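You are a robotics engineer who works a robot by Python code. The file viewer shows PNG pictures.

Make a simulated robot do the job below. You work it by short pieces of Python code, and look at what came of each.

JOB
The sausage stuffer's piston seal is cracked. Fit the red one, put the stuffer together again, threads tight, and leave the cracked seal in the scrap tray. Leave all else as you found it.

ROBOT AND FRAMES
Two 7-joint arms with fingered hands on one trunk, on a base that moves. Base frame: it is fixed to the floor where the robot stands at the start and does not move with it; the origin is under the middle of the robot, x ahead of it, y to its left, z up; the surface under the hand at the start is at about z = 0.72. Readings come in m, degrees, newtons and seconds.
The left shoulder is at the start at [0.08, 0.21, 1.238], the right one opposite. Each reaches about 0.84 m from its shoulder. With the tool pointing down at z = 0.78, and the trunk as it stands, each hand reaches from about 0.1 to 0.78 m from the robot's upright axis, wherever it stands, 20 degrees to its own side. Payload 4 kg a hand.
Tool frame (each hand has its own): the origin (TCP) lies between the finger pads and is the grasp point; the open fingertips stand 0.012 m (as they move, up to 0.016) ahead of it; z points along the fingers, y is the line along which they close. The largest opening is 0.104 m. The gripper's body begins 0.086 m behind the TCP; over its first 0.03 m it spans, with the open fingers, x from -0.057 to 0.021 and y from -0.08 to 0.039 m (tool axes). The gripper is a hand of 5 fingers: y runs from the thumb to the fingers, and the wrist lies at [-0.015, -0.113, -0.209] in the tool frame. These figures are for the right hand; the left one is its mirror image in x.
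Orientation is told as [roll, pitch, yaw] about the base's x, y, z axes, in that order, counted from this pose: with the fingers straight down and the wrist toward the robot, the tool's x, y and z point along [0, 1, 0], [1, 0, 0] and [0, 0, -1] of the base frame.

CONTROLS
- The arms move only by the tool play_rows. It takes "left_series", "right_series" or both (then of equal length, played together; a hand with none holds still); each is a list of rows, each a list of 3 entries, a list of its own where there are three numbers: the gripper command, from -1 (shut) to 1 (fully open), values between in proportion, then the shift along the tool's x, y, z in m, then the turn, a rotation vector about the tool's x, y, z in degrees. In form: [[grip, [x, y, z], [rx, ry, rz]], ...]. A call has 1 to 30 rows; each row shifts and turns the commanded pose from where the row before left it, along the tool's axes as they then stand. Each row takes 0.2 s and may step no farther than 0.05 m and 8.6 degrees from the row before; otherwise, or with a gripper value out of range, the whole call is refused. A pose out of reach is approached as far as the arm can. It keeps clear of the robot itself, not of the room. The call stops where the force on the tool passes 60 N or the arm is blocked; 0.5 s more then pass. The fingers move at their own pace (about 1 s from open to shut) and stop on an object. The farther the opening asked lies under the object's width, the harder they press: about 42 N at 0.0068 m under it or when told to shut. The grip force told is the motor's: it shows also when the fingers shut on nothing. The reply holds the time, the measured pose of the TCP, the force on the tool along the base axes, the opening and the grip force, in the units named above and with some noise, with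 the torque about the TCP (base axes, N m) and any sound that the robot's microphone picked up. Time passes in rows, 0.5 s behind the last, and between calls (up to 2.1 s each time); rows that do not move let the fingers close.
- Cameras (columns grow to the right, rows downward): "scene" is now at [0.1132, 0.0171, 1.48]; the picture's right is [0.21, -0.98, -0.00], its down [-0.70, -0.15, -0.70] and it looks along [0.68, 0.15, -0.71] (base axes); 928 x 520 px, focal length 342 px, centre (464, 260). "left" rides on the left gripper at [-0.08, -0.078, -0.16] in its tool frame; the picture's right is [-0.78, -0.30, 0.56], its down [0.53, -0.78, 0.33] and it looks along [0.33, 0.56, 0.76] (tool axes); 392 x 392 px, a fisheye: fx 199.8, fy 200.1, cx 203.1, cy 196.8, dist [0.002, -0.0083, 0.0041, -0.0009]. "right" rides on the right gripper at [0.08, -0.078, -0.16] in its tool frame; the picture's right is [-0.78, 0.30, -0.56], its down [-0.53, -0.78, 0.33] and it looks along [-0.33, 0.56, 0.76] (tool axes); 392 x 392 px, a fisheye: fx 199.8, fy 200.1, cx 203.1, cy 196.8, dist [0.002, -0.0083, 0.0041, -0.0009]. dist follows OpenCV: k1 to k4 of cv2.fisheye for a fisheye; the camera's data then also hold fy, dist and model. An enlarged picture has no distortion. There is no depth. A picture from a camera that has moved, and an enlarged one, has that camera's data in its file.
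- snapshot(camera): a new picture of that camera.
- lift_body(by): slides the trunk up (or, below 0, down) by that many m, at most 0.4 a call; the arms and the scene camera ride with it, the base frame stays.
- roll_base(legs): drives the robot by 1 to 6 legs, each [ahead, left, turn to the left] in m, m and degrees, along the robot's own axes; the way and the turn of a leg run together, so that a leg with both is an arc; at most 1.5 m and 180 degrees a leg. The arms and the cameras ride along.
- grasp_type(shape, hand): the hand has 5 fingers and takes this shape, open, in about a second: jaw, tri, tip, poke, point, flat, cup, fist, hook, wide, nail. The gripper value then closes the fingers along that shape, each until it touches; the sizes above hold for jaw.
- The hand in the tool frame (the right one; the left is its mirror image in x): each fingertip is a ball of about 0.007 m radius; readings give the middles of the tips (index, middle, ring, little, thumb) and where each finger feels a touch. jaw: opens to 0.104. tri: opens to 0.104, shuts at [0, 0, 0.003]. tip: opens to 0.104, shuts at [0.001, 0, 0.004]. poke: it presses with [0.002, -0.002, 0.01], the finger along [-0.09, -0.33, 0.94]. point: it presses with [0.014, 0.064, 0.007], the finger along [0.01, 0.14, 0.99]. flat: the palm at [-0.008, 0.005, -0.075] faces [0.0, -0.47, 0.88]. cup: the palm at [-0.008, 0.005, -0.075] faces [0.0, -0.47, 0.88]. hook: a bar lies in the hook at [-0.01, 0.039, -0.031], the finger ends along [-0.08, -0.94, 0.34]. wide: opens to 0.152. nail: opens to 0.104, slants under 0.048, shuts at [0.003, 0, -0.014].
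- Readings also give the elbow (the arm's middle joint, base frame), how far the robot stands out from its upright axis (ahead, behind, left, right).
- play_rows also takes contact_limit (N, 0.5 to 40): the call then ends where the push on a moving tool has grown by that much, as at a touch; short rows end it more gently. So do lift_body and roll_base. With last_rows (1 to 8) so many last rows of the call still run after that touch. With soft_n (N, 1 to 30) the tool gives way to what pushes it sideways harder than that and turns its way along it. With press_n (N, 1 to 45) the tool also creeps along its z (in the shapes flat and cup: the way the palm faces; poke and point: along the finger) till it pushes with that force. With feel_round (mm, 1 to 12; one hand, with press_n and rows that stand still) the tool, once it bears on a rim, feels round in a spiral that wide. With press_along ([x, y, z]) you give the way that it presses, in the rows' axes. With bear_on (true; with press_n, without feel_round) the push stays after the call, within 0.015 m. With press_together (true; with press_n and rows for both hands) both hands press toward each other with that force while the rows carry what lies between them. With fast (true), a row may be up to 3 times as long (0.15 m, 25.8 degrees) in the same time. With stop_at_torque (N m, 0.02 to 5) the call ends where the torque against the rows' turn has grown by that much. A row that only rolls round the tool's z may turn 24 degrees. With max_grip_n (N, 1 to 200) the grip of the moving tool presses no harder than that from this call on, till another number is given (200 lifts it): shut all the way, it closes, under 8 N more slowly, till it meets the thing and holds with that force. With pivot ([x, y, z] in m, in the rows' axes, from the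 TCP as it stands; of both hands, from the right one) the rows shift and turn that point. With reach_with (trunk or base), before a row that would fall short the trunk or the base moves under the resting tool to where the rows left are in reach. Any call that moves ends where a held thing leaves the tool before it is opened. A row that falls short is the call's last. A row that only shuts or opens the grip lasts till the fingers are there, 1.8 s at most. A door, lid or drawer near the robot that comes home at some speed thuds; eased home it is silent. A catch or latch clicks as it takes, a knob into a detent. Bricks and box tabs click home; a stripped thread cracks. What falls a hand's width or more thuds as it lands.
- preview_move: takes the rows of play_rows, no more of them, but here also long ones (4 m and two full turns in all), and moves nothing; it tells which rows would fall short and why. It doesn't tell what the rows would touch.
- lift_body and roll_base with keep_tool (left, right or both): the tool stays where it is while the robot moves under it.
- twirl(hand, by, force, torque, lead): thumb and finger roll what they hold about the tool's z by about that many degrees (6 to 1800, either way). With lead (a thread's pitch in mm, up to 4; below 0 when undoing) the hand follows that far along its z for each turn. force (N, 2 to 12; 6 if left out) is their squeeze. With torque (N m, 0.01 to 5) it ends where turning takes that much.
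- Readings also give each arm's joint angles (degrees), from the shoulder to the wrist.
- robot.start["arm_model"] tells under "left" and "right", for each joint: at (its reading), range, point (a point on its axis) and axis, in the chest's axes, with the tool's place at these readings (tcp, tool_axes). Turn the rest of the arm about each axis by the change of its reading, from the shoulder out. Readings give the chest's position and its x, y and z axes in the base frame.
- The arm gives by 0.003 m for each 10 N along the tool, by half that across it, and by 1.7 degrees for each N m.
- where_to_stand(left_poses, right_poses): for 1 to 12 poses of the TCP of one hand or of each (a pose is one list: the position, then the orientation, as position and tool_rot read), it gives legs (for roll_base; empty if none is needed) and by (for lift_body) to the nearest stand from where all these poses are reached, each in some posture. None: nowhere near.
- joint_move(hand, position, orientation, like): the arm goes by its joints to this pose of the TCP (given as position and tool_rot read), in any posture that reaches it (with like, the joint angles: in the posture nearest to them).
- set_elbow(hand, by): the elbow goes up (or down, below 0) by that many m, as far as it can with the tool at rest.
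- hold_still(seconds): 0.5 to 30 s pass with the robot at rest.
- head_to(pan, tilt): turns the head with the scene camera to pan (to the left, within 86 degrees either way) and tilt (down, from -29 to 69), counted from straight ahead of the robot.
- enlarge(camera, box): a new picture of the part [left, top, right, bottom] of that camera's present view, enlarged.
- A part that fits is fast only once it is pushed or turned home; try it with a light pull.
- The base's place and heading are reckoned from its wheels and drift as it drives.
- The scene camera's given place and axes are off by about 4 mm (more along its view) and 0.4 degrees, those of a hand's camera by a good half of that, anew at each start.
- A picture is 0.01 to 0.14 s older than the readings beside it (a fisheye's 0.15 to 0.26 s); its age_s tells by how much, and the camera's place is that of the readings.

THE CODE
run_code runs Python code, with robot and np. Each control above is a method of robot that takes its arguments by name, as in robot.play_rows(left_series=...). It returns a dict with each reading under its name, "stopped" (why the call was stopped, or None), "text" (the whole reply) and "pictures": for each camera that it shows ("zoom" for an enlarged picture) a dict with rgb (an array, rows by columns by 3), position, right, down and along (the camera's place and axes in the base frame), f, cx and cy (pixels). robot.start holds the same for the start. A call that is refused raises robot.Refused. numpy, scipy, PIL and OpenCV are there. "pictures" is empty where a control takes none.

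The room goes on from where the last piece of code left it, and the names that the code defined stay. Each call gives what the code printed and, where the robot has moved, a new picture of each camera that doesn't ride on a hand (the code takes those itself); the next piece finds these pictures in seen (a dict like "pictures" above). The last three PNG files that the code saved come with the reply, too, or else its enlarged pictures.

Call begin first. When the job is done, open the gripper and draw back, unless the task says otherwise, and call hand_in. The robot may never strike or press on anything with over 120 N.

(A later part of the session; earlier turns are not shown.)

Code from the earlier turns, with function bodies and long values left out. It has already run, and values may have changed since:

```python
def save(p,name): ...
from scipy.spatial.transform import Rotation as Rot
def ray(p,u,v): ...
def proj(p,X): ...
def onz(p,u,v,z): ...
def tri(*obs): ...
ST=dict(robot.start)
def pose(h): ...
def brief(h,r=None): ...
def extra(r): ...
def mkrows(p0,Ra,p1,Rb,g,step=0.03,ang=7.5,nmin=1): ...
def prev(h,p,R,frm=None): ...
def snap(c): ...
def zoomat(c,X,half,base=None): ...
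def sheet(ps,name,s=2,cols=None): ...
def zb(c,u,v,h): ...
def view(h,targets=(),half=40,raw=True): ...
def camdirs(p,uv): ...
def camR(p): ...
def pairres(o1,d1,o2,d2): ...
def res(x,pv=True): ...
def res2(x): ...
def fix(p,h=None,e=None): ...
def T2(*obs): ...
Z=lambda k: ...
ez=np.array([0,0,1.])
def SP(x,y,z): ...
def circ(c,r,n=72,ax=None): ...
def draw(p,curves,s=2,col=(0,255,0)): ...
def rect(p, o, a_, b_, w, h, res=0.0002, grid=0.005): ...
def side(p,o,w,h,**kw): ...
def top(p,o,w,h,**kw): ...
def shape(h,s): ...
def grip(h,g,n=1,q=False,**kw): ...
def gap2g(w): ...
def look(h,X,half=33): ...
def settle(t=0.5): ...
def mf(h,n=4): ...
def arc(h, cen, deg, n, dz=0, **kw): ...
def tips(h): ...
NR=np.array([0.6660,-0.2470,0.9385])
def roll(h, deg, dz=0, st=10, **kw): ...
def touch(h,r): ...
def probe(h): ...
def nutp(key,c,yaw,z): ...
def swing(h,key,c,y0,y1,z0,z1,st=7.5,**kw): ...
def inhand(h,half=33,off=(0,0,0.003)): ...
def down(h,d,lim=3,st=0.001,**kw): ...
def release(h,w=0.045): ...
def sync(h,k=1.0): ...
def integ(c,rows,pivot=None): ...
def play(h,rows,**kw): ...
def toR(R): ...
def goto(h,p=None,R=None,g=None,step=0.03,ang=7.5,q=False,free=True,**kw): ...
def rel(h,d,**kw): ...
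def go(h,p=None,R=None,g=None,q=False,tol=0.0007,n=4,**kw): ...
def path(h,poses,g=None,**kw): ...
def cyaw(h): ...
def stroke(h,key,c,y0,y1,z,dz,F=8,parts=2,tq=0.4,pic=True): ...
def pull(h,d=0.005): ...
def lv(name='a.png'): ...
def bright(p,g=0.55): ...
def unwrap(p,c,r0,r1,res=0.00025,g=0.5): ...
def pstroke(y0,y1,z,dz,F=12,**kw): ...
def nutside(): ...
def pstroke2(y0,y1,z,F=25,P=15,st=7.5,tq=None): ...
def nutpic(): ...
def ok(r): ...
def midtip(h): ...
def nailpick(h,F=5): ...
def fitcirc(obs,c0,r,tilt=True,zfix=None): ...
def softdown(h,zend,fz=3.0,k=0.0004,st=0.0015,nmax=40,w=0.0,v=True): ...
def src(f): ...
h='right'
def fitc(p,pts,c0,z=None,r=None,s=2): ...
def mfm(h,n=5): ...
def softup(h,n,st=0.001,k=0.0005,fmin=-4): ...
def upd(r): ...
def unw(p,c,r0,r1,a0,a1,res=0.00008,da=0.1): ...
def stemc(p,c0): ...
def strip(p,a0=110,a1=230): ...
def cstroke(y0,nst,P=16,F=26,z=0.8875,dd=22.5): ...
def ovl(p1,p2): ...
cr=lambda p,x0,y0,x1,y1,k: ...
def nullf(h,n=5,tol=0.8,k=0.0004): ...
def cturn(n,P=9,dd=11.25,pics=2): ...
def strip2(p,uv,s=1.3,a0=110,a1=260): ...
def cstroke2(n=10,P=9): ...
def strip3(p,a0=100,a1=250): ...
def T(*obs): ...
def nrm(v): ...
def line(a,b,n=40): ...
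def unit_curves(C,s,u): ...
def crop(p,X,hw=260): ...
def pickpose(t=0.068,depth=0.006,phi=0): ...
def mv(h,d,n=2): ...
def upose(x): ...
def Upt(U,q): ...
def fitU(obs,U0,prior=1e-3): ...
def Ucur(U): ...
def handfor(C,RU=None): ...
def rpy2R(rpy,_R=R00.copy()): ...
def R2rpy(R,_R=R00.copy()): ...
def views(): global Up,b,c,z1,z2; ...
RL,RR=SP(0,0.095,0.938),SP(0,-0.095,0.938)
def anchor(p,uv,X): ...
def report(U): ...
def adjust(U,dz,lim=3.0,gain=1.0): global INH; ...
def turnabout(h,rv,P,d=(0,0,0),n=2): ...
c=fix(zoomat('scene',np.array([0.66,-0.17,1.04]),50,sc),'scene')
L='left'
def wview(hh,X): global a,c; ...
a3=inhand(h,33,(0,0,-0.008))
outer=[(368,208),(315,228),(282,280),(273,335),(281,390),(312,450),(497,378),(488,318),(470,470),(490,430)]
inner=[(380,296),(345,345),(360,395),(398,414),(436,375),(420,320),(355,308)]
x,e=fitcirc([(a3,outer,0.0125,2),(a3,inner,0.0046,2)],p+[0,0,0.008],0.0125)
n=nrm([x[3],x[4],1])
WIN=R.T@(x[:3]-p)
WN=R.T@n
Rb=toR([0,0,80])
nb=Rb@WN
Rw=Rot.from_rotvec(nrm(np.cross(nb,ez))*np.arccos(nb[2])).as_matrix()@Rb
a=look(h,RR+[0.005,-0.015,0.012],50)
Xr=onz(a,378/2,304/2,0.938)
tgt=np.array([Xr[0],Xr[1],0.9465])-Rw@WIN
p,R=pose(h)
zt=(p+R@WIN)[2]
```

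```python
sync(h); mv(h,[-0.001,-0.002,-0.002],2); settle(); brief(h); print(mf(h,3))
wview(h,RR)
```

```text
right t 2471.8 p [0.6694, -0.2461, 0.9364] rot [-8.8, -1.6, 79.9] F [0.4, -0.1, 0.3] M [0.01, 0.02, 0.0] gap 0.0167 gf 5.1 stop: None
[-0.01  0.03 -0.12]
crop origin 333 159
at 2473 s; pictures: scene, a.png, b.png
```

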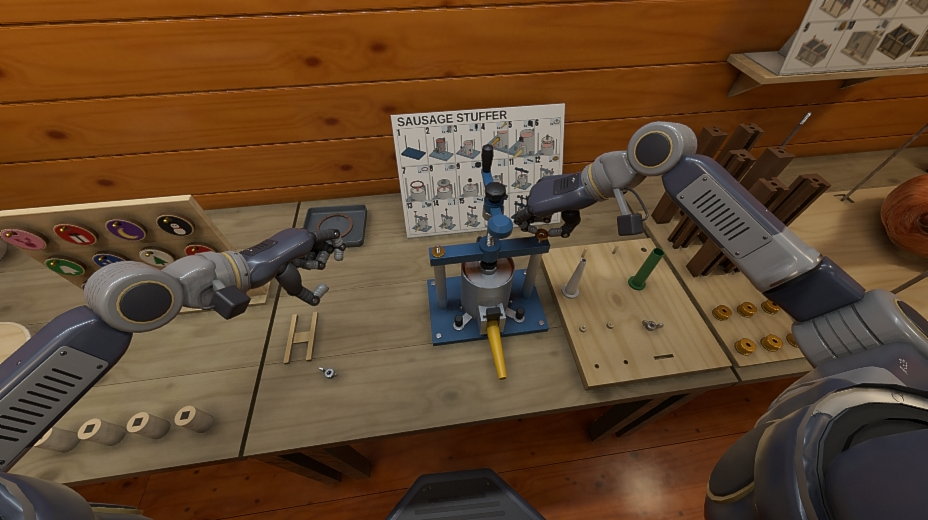

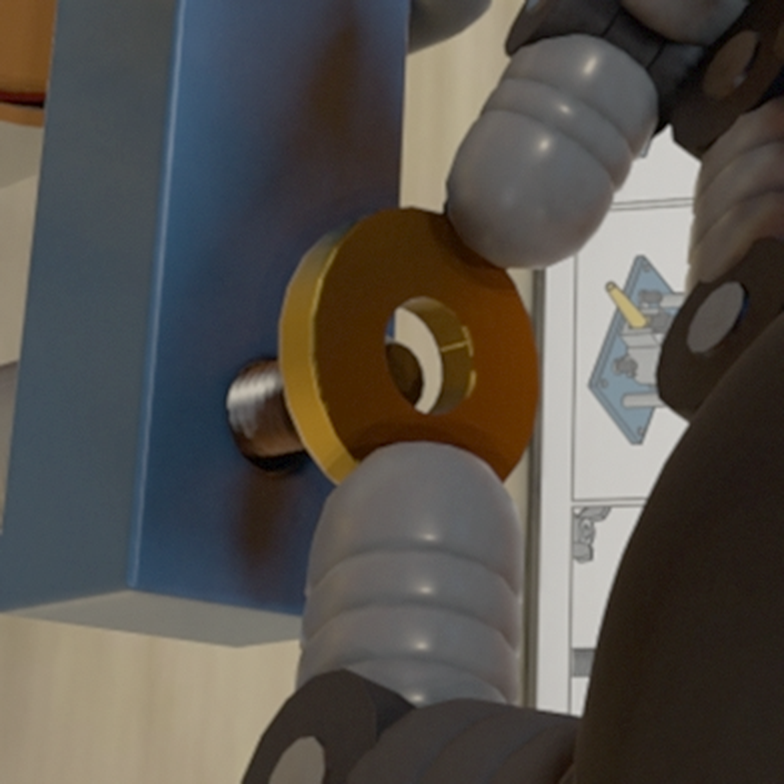

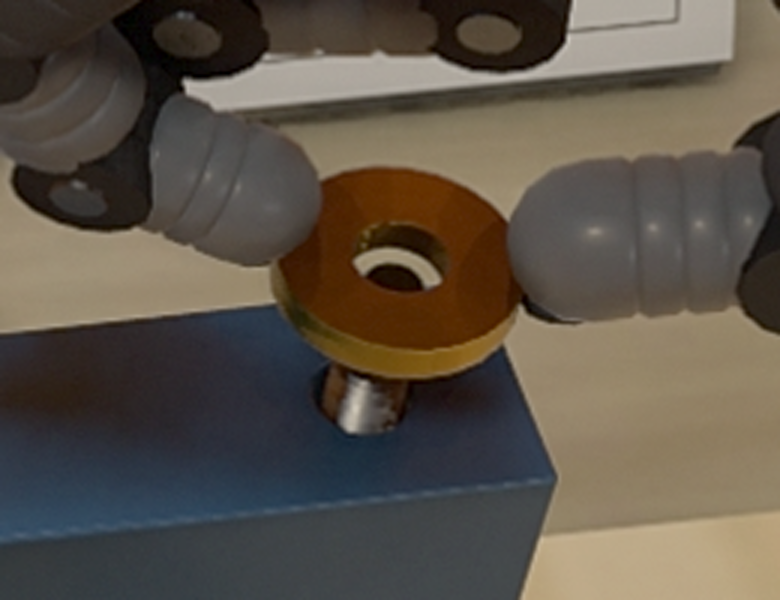

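```python
import linecache
ks=sorted([k for k in linecache.cache if k.startswith('code')],key=lambda s:int(s[4:]) if s[4:].isdigit() else -1)
print(ks[-3:],len(ks))
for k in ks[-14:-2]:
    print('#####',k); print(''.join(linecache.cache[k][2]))
wview(h,RR); print(mf(h), pose(h)[0], ST[h+'_finger_gap'])
```

```text
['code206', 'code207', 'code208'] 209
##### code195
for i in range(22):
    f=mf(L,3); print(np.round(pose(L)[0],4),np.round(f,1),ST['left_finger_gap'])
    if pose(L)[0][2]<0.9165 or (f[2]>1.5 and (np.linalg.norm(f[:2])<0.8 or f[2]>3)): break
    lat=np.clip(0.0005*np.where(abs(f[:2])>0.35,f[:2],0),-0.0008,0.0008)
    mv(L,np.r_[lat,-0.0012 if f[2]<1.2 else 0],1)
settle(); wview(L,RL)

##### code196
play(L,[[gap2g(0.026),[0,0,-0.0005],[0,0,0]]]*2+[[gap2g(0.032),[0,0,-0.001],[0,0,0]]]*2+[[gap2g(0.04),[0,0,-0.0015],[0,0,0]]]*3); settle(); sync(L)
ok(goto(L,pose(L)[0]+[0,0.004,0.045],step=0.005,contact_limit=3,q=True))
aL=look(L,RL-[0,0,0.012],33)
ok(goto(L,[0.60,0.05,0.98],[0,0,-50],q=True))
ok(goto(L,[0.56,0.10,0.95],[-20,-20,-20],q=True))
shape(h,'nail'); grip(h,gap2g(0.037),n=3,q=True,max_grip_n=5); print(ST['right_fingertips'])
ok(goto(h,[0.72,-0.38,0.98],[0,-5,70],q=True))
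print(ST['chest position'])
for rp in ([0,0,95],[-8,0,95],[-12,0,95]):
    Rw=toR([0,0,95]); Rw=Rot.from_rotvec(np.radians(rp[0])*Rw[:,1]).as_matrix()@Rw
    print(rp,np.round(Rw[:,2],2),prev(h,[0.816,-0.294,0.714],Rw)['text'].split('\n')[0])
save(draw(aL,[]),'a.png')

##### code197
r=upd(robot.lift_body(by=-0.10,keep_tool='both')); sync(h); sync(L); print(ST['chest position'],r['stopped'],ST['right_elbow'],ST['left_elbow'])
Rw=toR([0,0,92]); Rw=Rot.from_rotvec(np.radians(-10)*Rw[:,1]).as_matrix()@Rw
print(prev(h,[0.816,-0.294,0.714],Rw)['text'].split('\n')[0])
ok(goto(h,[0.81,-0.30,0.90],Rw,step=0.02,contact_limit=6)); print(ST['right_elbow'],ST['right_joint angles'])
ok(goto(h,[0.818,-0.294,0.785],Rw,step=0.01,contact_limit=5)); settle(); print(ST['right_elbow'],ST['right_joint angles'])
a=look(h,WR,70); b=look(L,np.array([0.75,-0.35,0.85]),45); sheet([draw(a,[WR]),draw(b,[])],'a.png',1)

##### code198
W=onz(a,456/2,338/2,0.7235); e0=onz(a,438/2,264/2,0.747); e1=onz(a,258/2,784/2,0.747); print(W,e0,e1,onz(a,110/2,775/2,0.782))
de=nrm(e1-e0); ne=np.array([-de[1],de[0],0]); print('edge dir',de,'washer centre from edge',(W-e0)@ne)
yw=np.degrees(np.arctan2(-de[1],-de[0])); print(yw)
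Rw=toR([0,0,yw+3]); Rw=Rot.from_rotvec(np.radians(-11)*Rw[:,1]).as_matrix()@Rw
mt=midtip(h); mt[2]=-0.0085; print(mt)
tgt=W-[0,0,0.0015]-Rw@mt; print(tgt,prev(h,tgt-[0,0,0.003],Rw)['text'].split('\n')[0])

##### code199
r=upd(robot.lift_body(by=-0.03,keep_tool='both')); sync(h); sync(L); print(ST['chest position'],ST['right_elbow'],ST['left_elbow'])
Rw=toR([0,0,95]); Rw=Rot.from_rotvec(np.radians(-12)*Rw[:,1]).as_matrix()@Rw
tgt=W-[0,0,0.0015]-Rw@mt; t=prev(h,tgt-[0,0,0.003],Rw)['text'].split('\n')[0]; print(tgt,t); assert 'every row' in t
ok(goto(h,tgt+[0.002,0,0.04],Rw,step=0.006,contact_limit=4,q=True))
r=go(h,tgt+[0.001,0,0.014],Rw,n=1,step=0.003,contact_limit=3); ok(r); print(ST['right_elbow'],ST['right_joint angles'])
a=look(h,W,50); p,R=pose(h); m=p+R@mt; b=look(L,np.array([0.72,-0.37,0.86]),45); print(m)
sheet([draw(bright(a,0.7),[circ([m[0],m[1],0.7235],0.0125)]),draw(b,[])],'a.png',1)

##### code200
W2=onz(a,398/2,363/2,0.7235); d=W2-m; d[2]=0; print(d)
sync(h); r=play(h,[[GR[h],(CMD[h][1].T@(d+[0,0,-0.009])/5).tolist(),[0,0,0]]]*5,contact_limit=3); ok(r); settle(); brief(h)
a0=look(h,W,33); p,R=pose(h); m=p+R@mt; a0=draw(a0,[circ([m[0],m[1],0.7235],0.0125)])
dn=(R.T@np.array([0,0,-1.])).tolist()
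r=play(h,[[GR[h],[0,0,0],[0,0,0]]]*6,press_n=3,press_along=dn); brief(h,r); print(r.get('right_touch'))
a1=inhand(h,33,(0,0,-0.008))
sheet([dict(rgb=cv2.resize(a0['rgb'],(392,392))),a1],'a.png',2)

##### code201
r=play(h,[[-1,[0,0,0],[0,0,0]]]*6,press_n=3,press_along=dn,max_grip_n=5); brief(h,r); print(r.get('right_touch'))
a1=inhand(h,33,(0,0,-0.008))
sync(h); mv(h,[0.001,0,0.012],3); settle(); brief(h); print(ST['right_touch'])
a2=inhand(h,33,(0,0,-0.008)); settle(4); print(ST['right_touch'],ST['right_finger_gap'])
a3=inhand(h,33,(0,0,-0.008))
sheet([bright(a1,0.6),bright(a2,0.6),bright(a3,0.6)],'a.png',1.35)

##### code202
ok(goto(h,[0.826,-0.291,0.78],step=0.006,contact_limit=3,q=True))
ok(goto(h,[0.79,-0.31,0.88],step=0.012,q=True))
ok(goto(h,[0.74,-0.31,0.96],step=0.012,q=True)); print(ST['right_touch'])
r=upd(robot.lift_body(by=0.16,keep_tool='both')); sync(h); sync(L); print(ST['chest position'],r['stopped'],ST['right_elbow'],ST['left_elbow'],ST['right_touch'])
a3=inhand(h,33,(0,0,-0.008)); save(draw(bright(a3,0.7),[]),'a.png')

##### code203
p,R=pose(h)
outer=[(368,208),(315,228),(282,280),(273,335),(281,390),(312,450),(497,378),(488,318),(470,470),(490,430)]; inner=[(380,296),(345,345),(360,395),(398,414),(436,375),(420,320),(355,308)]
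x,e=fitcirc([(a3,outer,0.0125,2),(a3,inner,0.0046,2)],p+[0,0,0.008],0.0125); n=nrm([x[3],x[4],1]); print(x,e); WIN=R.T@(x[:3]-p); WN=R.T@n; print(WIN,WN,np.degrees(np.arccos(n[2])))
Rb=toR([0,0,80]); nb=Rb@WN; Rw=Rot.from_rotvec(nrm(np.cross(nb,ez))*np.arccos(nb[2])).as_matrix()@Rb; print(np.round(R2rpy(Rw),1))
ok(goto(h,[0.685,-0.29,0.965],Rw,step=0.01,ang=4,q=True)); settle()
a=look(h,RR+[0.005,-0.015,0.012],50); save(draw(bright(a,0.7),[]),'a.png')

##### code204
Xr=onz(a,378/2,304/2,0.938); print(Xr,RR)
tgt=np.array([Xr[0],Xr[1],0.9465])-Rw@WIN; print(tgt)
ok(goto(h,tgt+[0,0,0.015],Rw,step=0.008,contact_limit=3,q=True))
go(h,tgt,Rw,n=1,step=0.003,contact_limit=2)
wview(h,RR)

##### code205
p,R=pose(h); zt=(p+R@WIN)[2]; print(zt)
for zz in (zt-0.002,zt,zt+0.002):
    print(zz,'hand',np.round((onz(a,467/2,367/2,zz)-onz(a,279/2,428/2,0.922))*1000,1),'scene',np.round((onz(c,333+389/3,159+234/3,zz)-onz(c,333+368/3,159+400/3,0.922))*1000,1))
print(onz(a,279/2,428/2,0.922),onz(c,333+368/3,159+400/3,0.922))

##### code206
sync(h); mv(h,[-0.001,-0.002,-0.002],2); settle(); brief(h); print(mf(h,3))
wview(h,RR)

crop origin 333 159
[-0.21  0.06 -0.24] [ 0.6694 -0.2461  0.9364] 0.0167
at 2473 s; pictures: scene, a.png, b.png
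```

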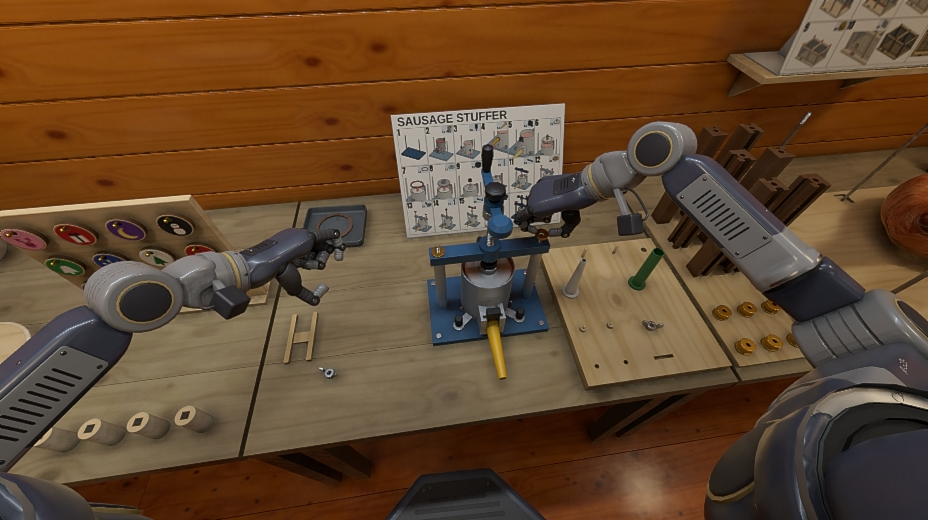

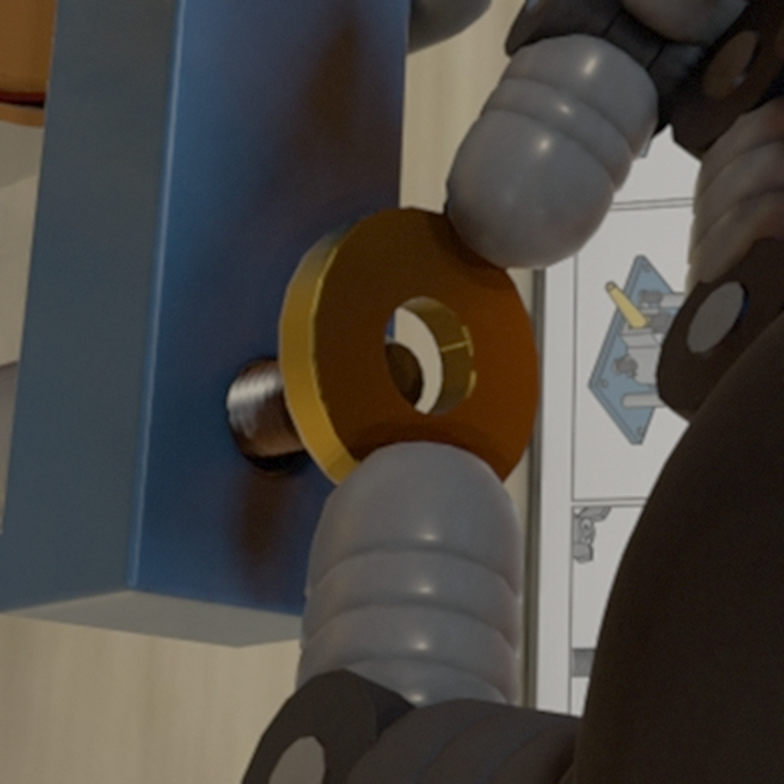

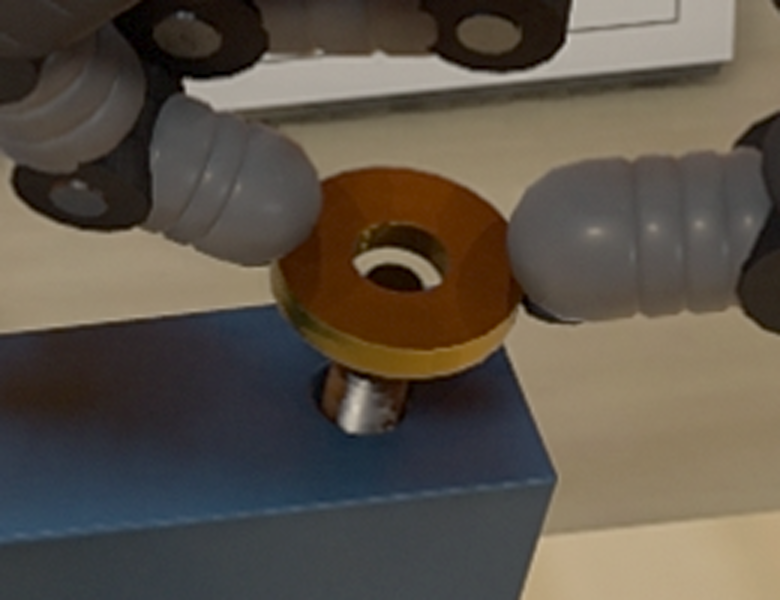

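```python
sync(h)
for i in range(26):
    f=mf(h,3); print(np.round(pose(h)[0],4),np.round(f,1),ST['right_finger_gap'])
    if pose(h)[0][2]<0.9165 or (f[2]>1.5 and (np.linalg.norm(f[:2])<0.8 or f[2]>3)): break
    lat=np.clip(0.0005*np.where(abs(f[:2])>0.35,f[:2],0),-0.0008,0.0008)
    mv(h,np.r_[lat,-0.0012 if f[2]<1.2 else 0],1)
settle(); wview(h,RR)
```

```text
[ 0.6694 -0.2461  0.9364] [-0.4  0.1 -0.3] 0.0167
[ 0.6688 -0.2463  0.9347] [-0.1  0.4 -0. ] 0.0167
[ 0.6687 -0.2465  0.9348] [ 0.7 -0.3  0.2] 0.0172
[ 0.6708 -0.2464  0.9324] [ 0.  -0.  -0.1] 0.0172
[ 0.6707 -0.2462  0.9319] [-0.2 -0.1 -0.3] 0.0172
[ 0.6686 -0.2443  0.9307] [ 0.9  0.1 -0.1] 0.0172
[ 0.6713 -0.2458  0.93  ] [ 0.1  0.2 -0. ] 0.0172
[ 0.6699 -0.2475  0.9282] [0.3 0.2 0.3] 0.0172
[ 0.67   -0.2457  0.9268] [ 0.1 -0.1 -0.2] 0.0172
[ 0.6698 -0.2456  0.9256] [-0.2 -0.3  0.3] 0.0172
[ 0.6699 -0.2456  0.9232] [-0.  -0.2 -0.4] 0.0172
[ 0.6692 -0.2455  0.9231] [ 0.  -0.3 -0.3] 0.0172
[ 0.6705 -0.2458  0.9214] [-0.3 -0.1 -0.2] 0.0172
[ 0.6701 -0.2456  0.9216] [-0.  -0.1  0.3] 0.0172
[ 0.67   -0.2456  0.918 ] [ 0.4 -0.2 -0.1] 0.0172
[ 0.6709 -0.2451  0.9183] [ 0.  -0.  -0.2] 0.0172
[ 0.6708 -0.2443  0.9176] [-0.7 -0.2  2.2] 0.0177
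crop origin 333 157
at 2494 s; pictures: scene, a.png, b.png
```

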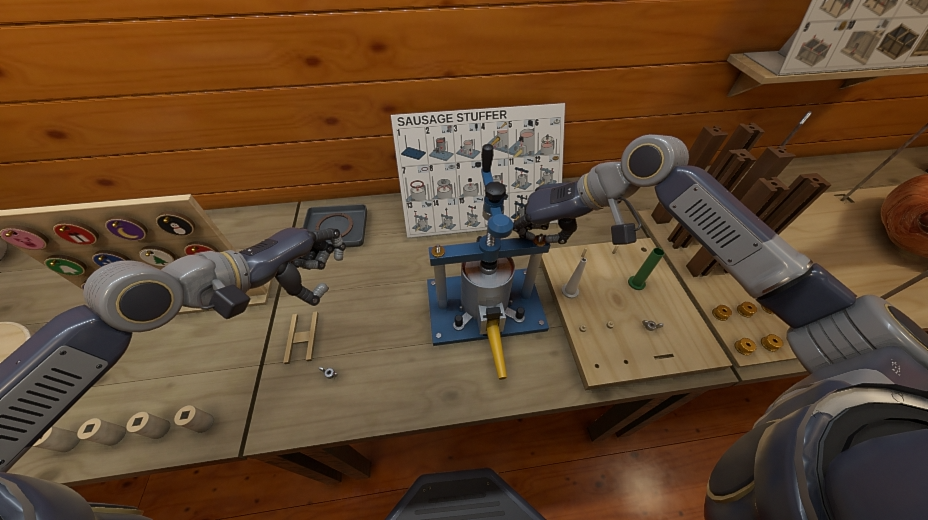

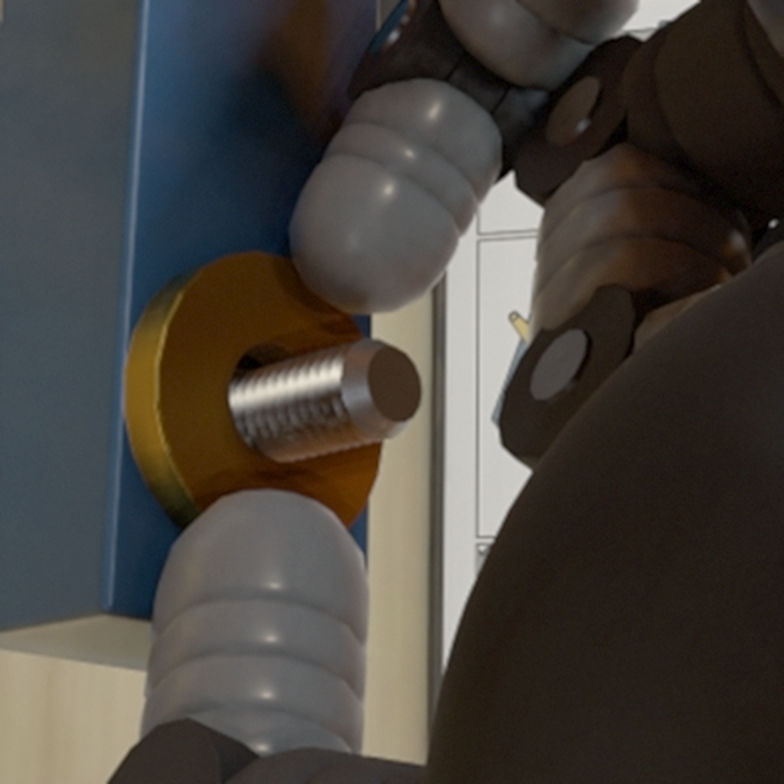

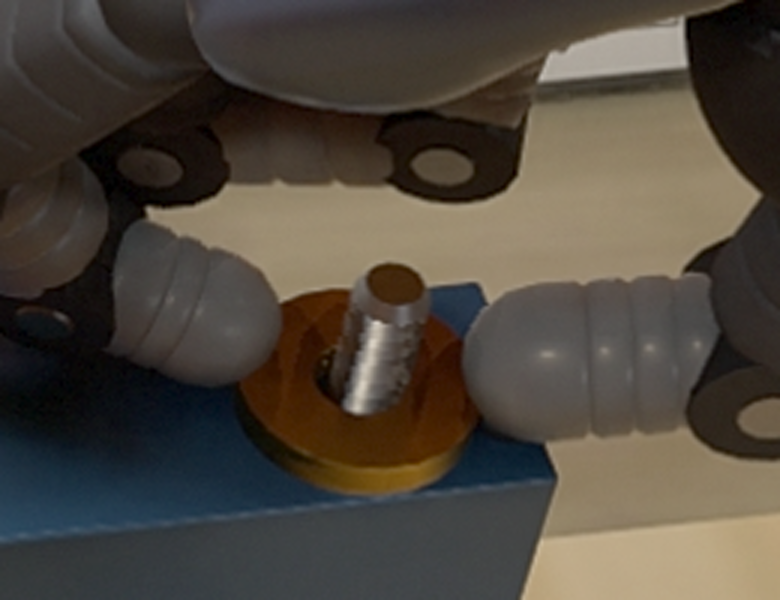

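```python
play(h,[[gap2g(0.026),[0,0,-0.0005],[0,0,0]]]*2+[[gap2g(0.032),[0,0,-0.001],[0,0,0]]]*2+[[gap2g(0.04),[0,0,-0.0015],[0,0,0]]]*3); settle(); sync(h)
ok(goto(h,pose(h)[0]+[0,-0.004,0.045],step=0.005,contact_limit=3,q=True))
aR=look(h,RR-[0,0,0.012],33); save(draw(bright(aR,0.7),[]),'a.png')
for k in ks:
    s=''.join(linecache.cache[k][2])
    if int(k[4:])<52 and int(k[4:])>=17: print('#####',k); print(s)
```

```text
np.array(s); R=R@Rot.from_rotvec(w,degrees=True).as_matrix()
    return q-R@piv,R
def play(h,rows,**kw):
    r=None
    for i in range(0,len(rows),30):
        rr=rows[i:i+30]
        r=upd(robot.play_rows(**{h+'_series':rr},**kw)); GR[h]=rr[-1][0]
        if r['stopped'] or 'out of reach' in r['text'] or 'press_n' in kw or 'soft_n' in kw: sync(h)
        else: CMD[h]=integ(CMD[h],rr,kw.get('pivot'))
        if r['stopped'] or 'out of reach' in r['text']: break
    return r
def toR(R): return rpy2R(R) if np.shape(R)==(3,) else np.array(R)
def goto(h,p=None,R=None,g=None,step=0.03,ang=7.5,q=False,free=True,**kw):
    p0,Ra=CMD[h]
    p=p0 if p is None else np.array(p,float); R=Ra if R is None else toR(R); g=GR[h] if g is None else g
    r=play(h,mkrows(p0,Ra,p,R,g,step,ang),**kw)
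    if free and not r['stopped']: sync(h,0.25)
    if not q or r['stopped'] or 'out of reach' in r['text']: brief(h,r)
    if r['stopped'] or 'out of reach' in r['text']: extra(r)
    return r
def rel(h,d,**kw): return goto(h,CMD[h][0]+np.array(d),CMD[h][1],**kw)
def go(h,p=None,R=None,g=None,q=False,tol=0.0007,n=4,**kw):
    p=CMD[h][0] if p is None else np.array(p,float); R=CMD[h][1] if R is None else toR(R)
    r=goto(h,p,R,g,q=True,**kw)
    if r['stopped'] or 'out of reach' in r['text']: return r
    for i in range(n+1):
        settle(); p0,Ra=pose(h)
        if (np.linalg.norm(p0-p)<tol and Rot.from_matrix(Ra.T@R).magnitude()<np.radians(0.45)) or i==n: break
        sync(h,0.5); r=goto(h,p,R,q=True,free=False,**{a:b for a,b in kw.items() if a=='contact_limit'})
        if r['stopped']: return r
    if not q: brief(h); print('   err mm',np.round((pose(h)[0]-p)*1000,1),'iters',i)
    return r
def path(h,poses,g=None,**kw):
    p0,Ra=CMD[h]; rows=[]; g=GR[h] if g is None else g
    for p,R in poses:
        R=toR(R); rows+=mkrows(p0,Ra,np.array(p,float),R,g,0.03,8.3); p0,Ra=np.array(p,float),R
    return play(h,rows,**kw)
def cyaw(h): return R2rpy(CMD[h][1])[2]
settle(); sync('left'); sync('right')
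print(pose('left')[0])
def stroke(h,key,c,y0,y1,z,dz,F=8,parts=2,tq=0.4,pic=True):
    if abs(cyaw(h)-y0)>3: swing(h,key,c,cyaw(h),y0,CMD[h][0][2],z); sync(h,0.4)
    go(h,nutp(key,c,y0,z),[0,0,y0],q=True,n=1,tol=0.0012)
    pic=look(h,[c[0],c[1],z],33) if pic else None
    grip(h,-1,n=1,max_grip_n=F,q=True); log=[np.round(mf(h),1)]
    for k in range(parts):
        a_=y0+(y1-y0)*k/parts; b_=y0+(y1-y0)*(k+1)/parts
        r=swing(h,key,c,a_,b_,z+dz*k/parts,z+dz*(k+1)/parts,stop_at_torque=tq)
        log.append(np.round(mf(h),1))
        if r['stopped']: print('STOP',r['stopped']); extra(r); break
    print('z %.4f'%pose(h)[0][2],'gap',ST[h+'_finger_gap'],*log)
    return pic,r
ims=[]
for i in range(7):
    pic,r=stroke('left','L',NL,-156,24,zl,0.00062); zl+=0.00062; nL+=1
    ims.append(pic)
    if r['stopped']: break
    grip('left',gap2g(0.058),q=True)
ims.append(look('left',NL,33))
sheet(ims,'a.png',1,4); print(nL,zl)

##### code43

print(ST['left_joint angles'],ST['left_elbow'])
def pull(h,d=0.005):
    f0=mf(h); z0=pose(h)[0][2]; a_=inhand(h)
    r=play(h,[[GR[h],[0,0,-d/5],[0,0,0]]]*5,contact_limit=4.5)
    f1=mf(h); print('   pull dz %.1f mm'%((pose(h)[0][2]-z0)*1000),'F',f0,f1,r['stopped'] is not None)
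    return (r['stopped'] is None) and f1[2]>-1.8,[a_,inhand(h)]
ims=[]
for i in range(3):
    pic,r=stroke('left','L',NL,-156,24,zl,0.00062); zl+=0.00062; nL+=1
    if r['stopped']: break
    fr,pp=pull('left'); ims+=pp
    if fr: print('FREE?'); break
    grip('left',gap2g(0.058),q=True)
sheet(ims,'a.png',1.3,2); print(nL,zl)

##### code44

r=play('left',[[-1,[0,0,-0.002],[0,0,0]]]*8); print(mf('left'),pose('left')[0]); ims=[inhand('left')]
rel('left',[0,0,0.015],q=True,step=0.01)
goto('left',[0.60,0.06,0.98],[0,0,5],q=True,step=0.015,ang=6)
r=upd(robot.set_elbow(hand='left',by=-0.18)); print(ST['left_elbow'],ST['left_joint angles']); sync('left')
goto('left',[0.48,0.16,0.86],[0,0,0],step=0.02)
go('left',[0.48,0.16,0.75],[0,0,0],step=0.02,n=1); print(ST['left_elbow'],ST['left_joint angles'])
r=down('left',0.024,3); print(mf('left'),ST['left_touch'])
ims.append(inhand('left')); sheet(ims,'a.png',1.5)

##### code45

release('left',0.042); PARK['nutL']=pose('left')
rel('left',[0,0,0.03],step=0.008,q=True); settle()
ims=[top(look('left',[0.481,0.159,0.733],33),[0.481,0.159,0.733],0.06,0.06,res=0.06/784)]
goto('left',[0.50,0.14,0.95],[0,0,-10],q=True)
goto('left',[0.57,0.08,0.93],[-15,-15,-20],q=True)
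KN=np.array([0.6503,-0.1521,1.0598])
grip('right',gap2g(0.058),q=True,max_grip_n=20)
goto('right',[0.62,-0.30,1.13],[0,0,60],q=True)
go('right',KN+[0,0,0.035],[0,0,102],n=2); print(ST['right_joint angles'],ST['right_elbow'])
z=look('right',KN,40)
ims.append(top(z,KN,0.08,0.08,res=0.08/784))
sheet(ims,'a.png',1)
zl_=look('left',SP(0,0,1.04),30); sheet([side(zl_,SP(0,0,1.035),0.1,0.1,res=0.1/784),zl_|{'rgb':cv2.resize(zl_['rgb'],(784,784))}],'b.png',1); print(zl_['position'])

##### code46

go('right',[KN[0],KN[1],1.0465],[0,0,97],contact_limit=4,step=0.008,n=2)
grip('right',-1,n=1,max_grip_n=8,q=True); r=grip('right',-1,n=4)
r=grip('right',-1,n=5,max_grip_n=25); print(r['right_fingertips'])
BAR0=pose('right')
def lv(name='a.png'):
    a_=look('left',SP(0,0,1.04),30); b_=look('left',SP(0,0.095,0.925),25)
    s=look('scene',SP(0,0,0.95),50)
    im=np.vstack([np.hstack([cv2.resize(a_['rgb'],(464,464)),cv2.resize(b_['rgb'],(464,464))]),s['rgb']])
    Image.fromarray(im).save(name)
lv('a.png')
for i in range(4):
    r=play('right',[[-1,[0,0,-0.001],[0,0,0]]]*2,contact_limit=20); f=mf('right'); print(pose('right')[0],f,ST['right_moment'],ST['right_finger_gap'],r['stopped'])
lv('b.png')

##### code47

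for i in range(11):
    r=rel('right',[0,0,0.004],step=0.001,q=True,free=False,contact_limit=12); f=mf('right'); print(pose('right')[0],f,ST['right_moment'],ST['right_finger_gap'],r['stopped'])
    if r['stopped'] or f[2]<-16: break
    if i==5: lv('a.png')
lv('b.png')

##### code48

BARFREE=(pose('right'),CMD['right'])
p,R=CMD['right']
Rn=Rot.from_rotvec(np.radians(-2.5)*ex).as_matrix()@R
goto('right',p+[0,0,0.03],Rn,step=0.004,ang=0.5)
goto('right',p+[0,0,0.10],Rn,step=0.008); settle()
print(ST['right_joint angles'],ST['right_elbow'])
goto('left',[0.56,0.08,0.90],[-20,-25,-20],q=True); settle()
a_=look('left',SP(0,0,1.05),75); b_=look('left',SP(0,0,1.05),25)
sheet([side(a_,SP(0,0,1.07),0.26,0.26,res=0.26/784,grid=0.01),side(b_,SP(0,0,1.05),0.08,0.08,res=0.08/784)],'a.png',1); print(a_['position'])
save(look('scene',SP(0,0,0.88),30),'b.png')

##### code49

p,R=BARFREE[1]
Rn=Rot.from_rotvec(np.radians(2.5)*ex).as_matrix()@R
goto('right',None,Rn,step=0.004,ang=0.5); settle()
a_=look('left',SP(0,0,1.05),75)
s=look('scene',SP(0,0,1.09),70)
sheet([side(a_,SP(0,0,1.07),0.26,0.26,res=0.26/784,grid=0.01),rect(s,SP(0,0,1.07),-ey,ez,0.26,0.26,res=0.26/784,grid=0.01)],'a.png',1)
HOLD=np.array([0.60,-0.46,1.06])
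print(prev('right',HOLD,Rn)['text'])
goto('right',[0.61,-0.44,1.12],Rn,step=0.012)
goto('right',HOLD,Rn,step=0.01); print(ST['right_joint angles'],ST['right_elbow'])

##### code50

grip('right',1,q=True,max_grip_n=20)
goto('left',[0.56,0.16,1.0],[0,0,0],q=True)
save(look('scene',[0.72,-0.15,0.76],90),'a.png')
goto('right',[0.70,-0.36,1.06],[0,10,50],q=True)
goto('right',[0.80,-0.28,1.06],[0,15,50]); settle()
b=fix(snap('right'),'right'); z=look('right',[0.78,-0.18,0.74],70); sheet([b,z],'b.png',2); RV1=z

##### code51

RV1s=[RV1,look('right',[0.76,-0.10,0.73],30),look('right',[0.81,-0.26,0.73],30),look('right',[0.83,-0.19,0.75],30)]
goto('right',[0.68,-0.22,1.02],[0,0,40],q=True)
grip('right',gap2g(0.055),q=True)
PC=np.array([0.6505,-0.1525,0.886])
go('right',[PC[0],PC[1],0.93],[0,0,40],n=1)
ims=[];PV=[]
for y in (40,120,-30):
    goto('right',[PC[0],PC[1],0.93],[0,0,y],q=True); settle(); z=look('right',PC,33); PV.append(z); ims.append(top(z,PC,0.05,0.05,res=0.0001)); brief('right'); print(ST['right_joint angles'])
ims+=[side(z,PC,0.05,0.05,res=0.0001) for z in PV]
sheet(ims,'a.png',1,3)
at 2499 s; pictures: scene, a.png
```

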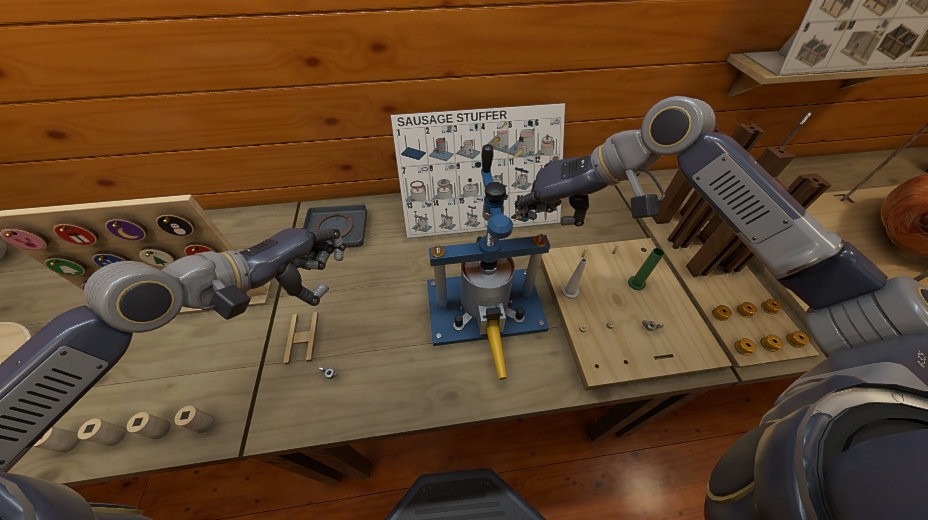

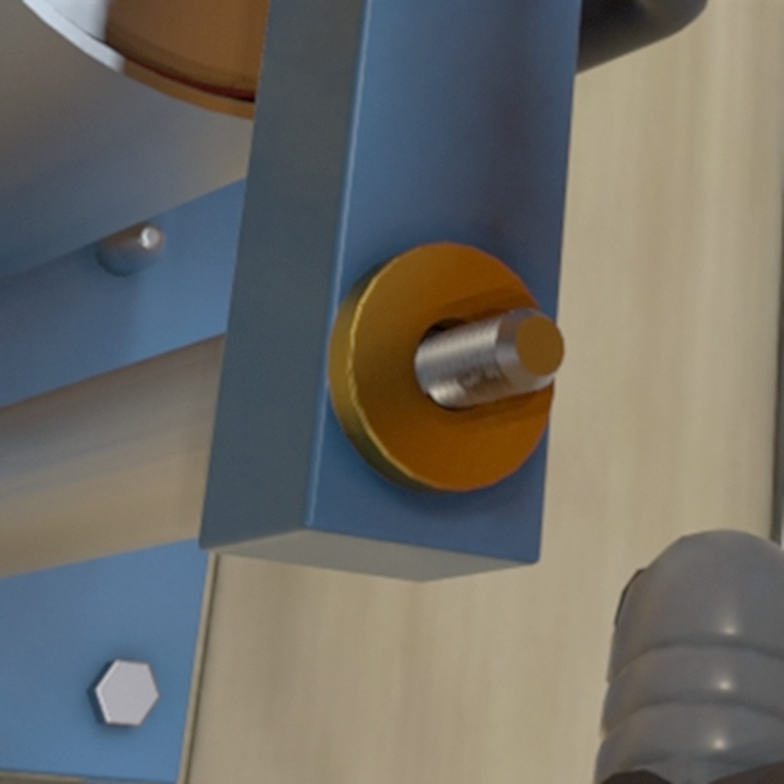

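```python
ok(goto(h,[0.665,-0.30,1.0],[0,0,60],q=True,step=0.015))
r=upd(robot.lift_body(by=0.06,keep_tool='both')); sync(h); sync(L); print(ST['chest position'],r['stopped'],ST['right_elbow'],ST['left_elbow'])
ok(goto(h,[0.61,-0.44,0.98],[0,0,20],q=True))
shape(h,'tri'); grip(h,gap2g(0.05),n=2,q=True,max_grip_n=8)
ok(goto(h,[0.585,-0.50,0.93],[0,0,9],q=True,step=0.02))
go(h,[0.5843,-0.4992,0.79],[0,0,9],step=0.015,n=1,contact_limit=5); print(ST['right_elbow'],ST['right_joint angles'])
X=np.array([0.5843,-0.4992,0.7595])
z=look(h,X,33); sheet([draw(bright(z,0.7),[]),top(z,X,0.06,0.06,res=0.06/784)],'a.png',1)
```

```text
[0.1332, -0.1124, 1.2246] None [0.3756, -0.5598, 1.1289] [0.153, 0.3692, 1.0802]
right t 2516.1 p [0.5837, -0.4986, 0.7907] rot [-0.2, 0.0, 9.2] F [1.0, 0.2, -0.1] M [0.03, 0.0, 0.01] gap 0.0499 gf 0.0 stop: None
   err mm [-0.6  0.6  0.7] iters 1
[0.1751, -0.529, 1.0251] [106.4, 47.4, -100.4, 90.0, 57.3, -46.4, -17.3]
at 2516 s; pictures: scene, a.png
```

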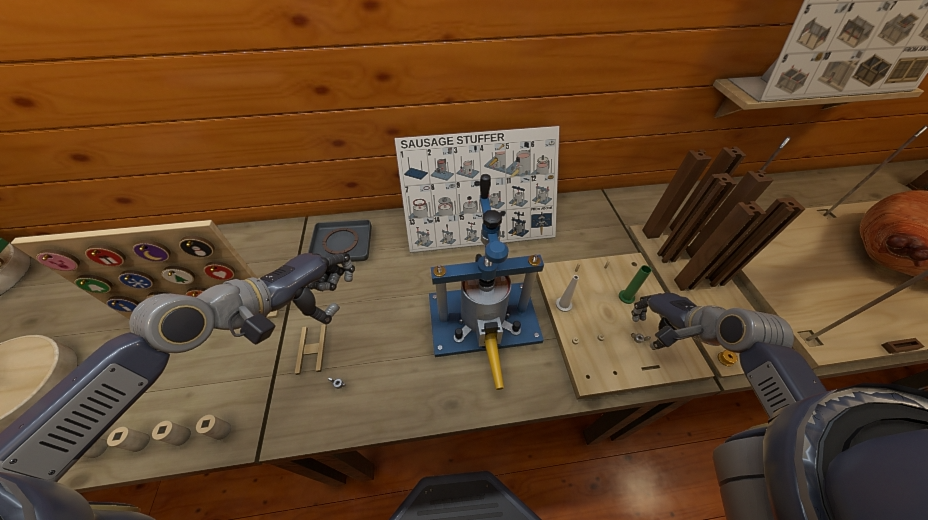

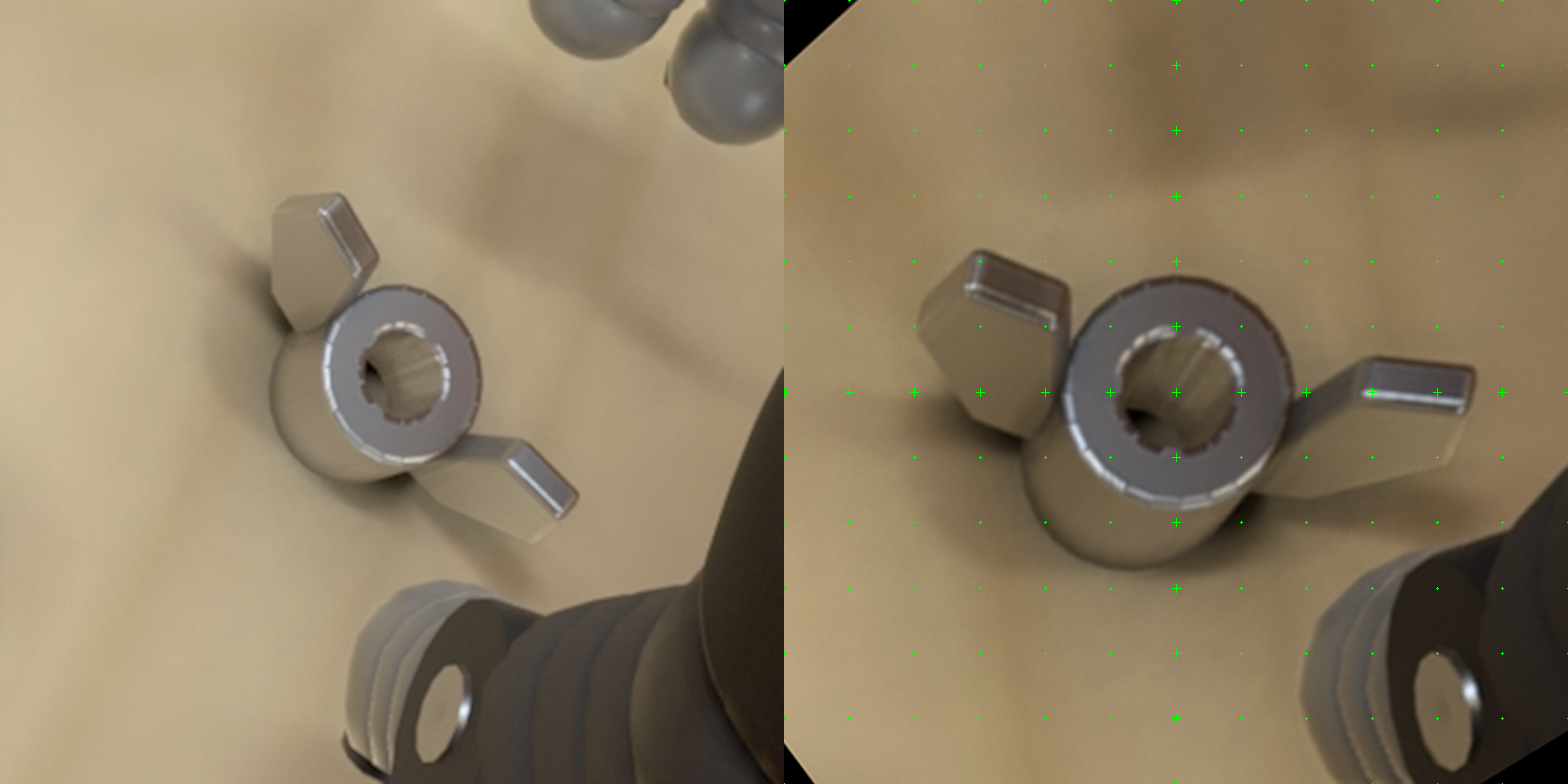

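```python
goto(h,[0.5843,-0.4992,0.775],[0,0,-4],q=True,step=0.006,contact_limit=4)
go(h,[0.5843,-0.4992,0.7590],[0,0,-4],step=0.004,n=2,contact_limit=4)
ims=[inhand(h)]
grip(h,-1,n=1,max_grip_n=4,q=True); r=grip(h,-1,n=4,max_grip_n=8); print(r['right_fingertips'],r['right_touch'])
ims.append(inhand(h))
sync(h); mv(h,[0,0,0.012],4); mv(h,[0,0,0.03],3); settle(); print(ST['right_finger_gap'],ST['right_touch'],pose(h)[0])
aN=inhand(h); ims.append(aN)
sheet([bright(i,0.7) for i in ims[:2]],'b.png',1.3); save(draw(bright(aN,0.7),[]),'a.png')
```

```text
right t 2520.1 p [0.5847, -0.4987, 0.7588] rot [0.1, 0.1, -4.1] F [-0.2, -0.5, 0.8] M [-0.01, 0.0, -0.02] gap 0.0499 gf 0.1 stop: None
   err mm [ 0.4  0.5 -0.2] iters 1
right t 2523.3 p [0.5849, -0.4987, 0.7595] rot [0.1, 0.1, -4.1] F [-0.7, -0.1, 0.3] M [0.01, -0.01, 0.03] gap 0.0059 gf 5.9 stop: None
   > left_mean force: [-0.15, -0.08, -0.15]
   > right_mean force: [0.05, 0.12, 0.73]
   > right_touch: [[0.0056, 0.0058, 0.0053], [-0.0044, 0.0043, 0.0043], -, -, [0.0007, -0.0104, 0.0031]]
   > right joints allow a turn about the tool's z of: [190.0, -10.0]
[[0.0095, 0.0091, 0.0053], [-0.0083, 0.0088, 0.0039], [-0.0254, -0.0059, -0.0642], [-0.0366, -0.0055, -0.07], [0.0007, -0.0162, 0.0028]] [[0.0056, 0.0058, 0.0053], [-0.0044, 0.0043, 0.0043], None, None, [0.0007, -0.0104, 0.0031]]
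0.0074 [[0.0073, 0.0033, 0.0034], [-0.0068, 0.0035, 0.0024], None, None, [0.0004, -0.0104, 0.0023]] [ 0.5843 -0.499   0.7999]
at 2526 s; pictures: scene, b.png, a.png
```

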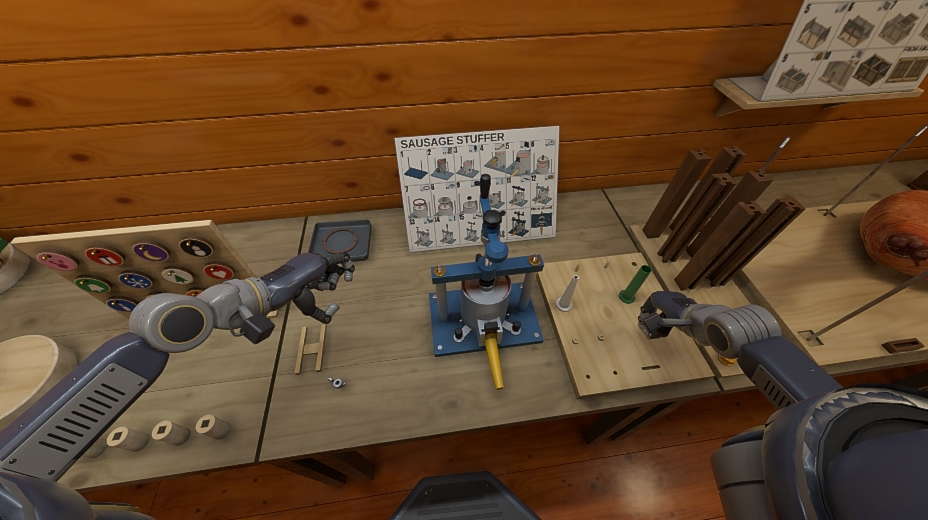

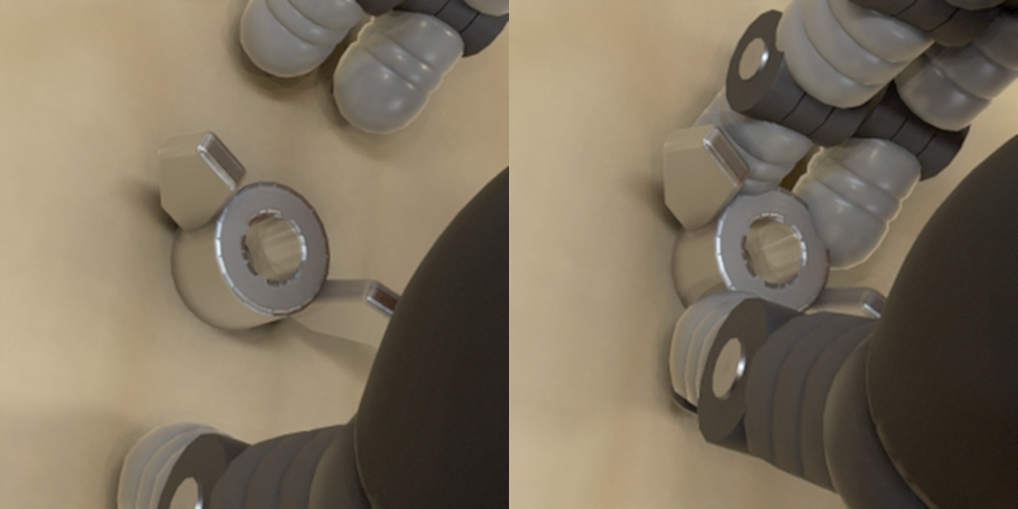

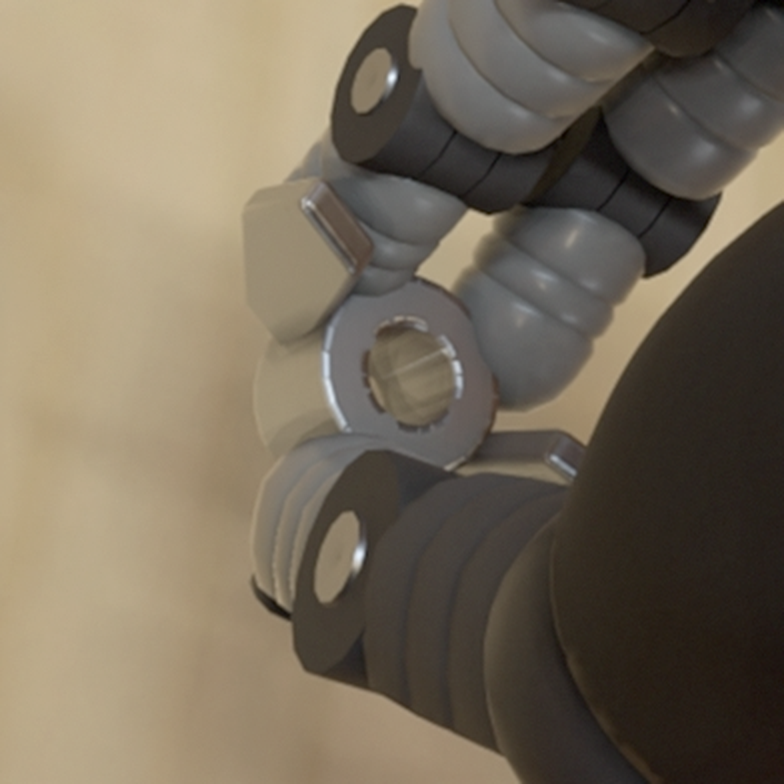

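```python
ok(goto(h,[0.59,-0.48,0.96],[0,0,9],q=True,step=0.015))
ok(goto(h,[0.665,-0.30,0.985],[0,0,30],q=True,step=0.015)); print(ST['right_elbow'],ST['right_joint angles'],ST['right_touch'])
def nutin(hh):
    t=ST[hh+'_touch']; P=np.array([t[0],t[1],t[4]],float)[:,:2]
    A=2*(P[1:]-P[0]); b=(P[1:]**2).sum(1)-(P[0]**2).sum(); cc=np.linalg.solve(A,b); return np.r_[cc,0],np.linalg.norm(P[0]-cc)
NI,rr=nutin(h); print(NI,rr)
Rw=toR([0,0,30]); tgt=nutp('R',NR,30,0.957)-Rw@NI
ok(goto(h,tgt+[0,0,0.02],Rw,q=True,step=0.01,contact_limit=4))
go(h,tgt,Rw,step=0.004,n=1,contact_limit=3); print(ST['right_elbow'],ST['right_joint angles'])
wview(h,RR)
```

```text
[0.3563, -0.5822, 1.1857] [67.0, 82.3, -90.9, 102.8, 73.2, -54.5, 14.4] [[0.0075, 0.0058, 0.0035], [-0.0054, 0.0058, 0.0032], None, None, [0.0006, -0.0097, 0.0035]]
[ 0.001  -0.0006  0.    ] 0.009096621195235898
right t 2537.7 p [0.6675, -0.2479, 0.9573] rot [0.0, 0.1, 30.2] F [0.5, -0.2, -0.1] M [0.01, 0.01, 0.02] gap 0.0064 gf 7.9 stop: None
   err mm [ 0.1 -0.3  0.3] iters 1
[0.3984, -0.56, 1.1709] [58.7, 79.3, -93.9, 102.1, 64.1, -54.2, 24.7]
crop origin 333 161
at 2538 s; pictures: scene, a.png, b.png
```

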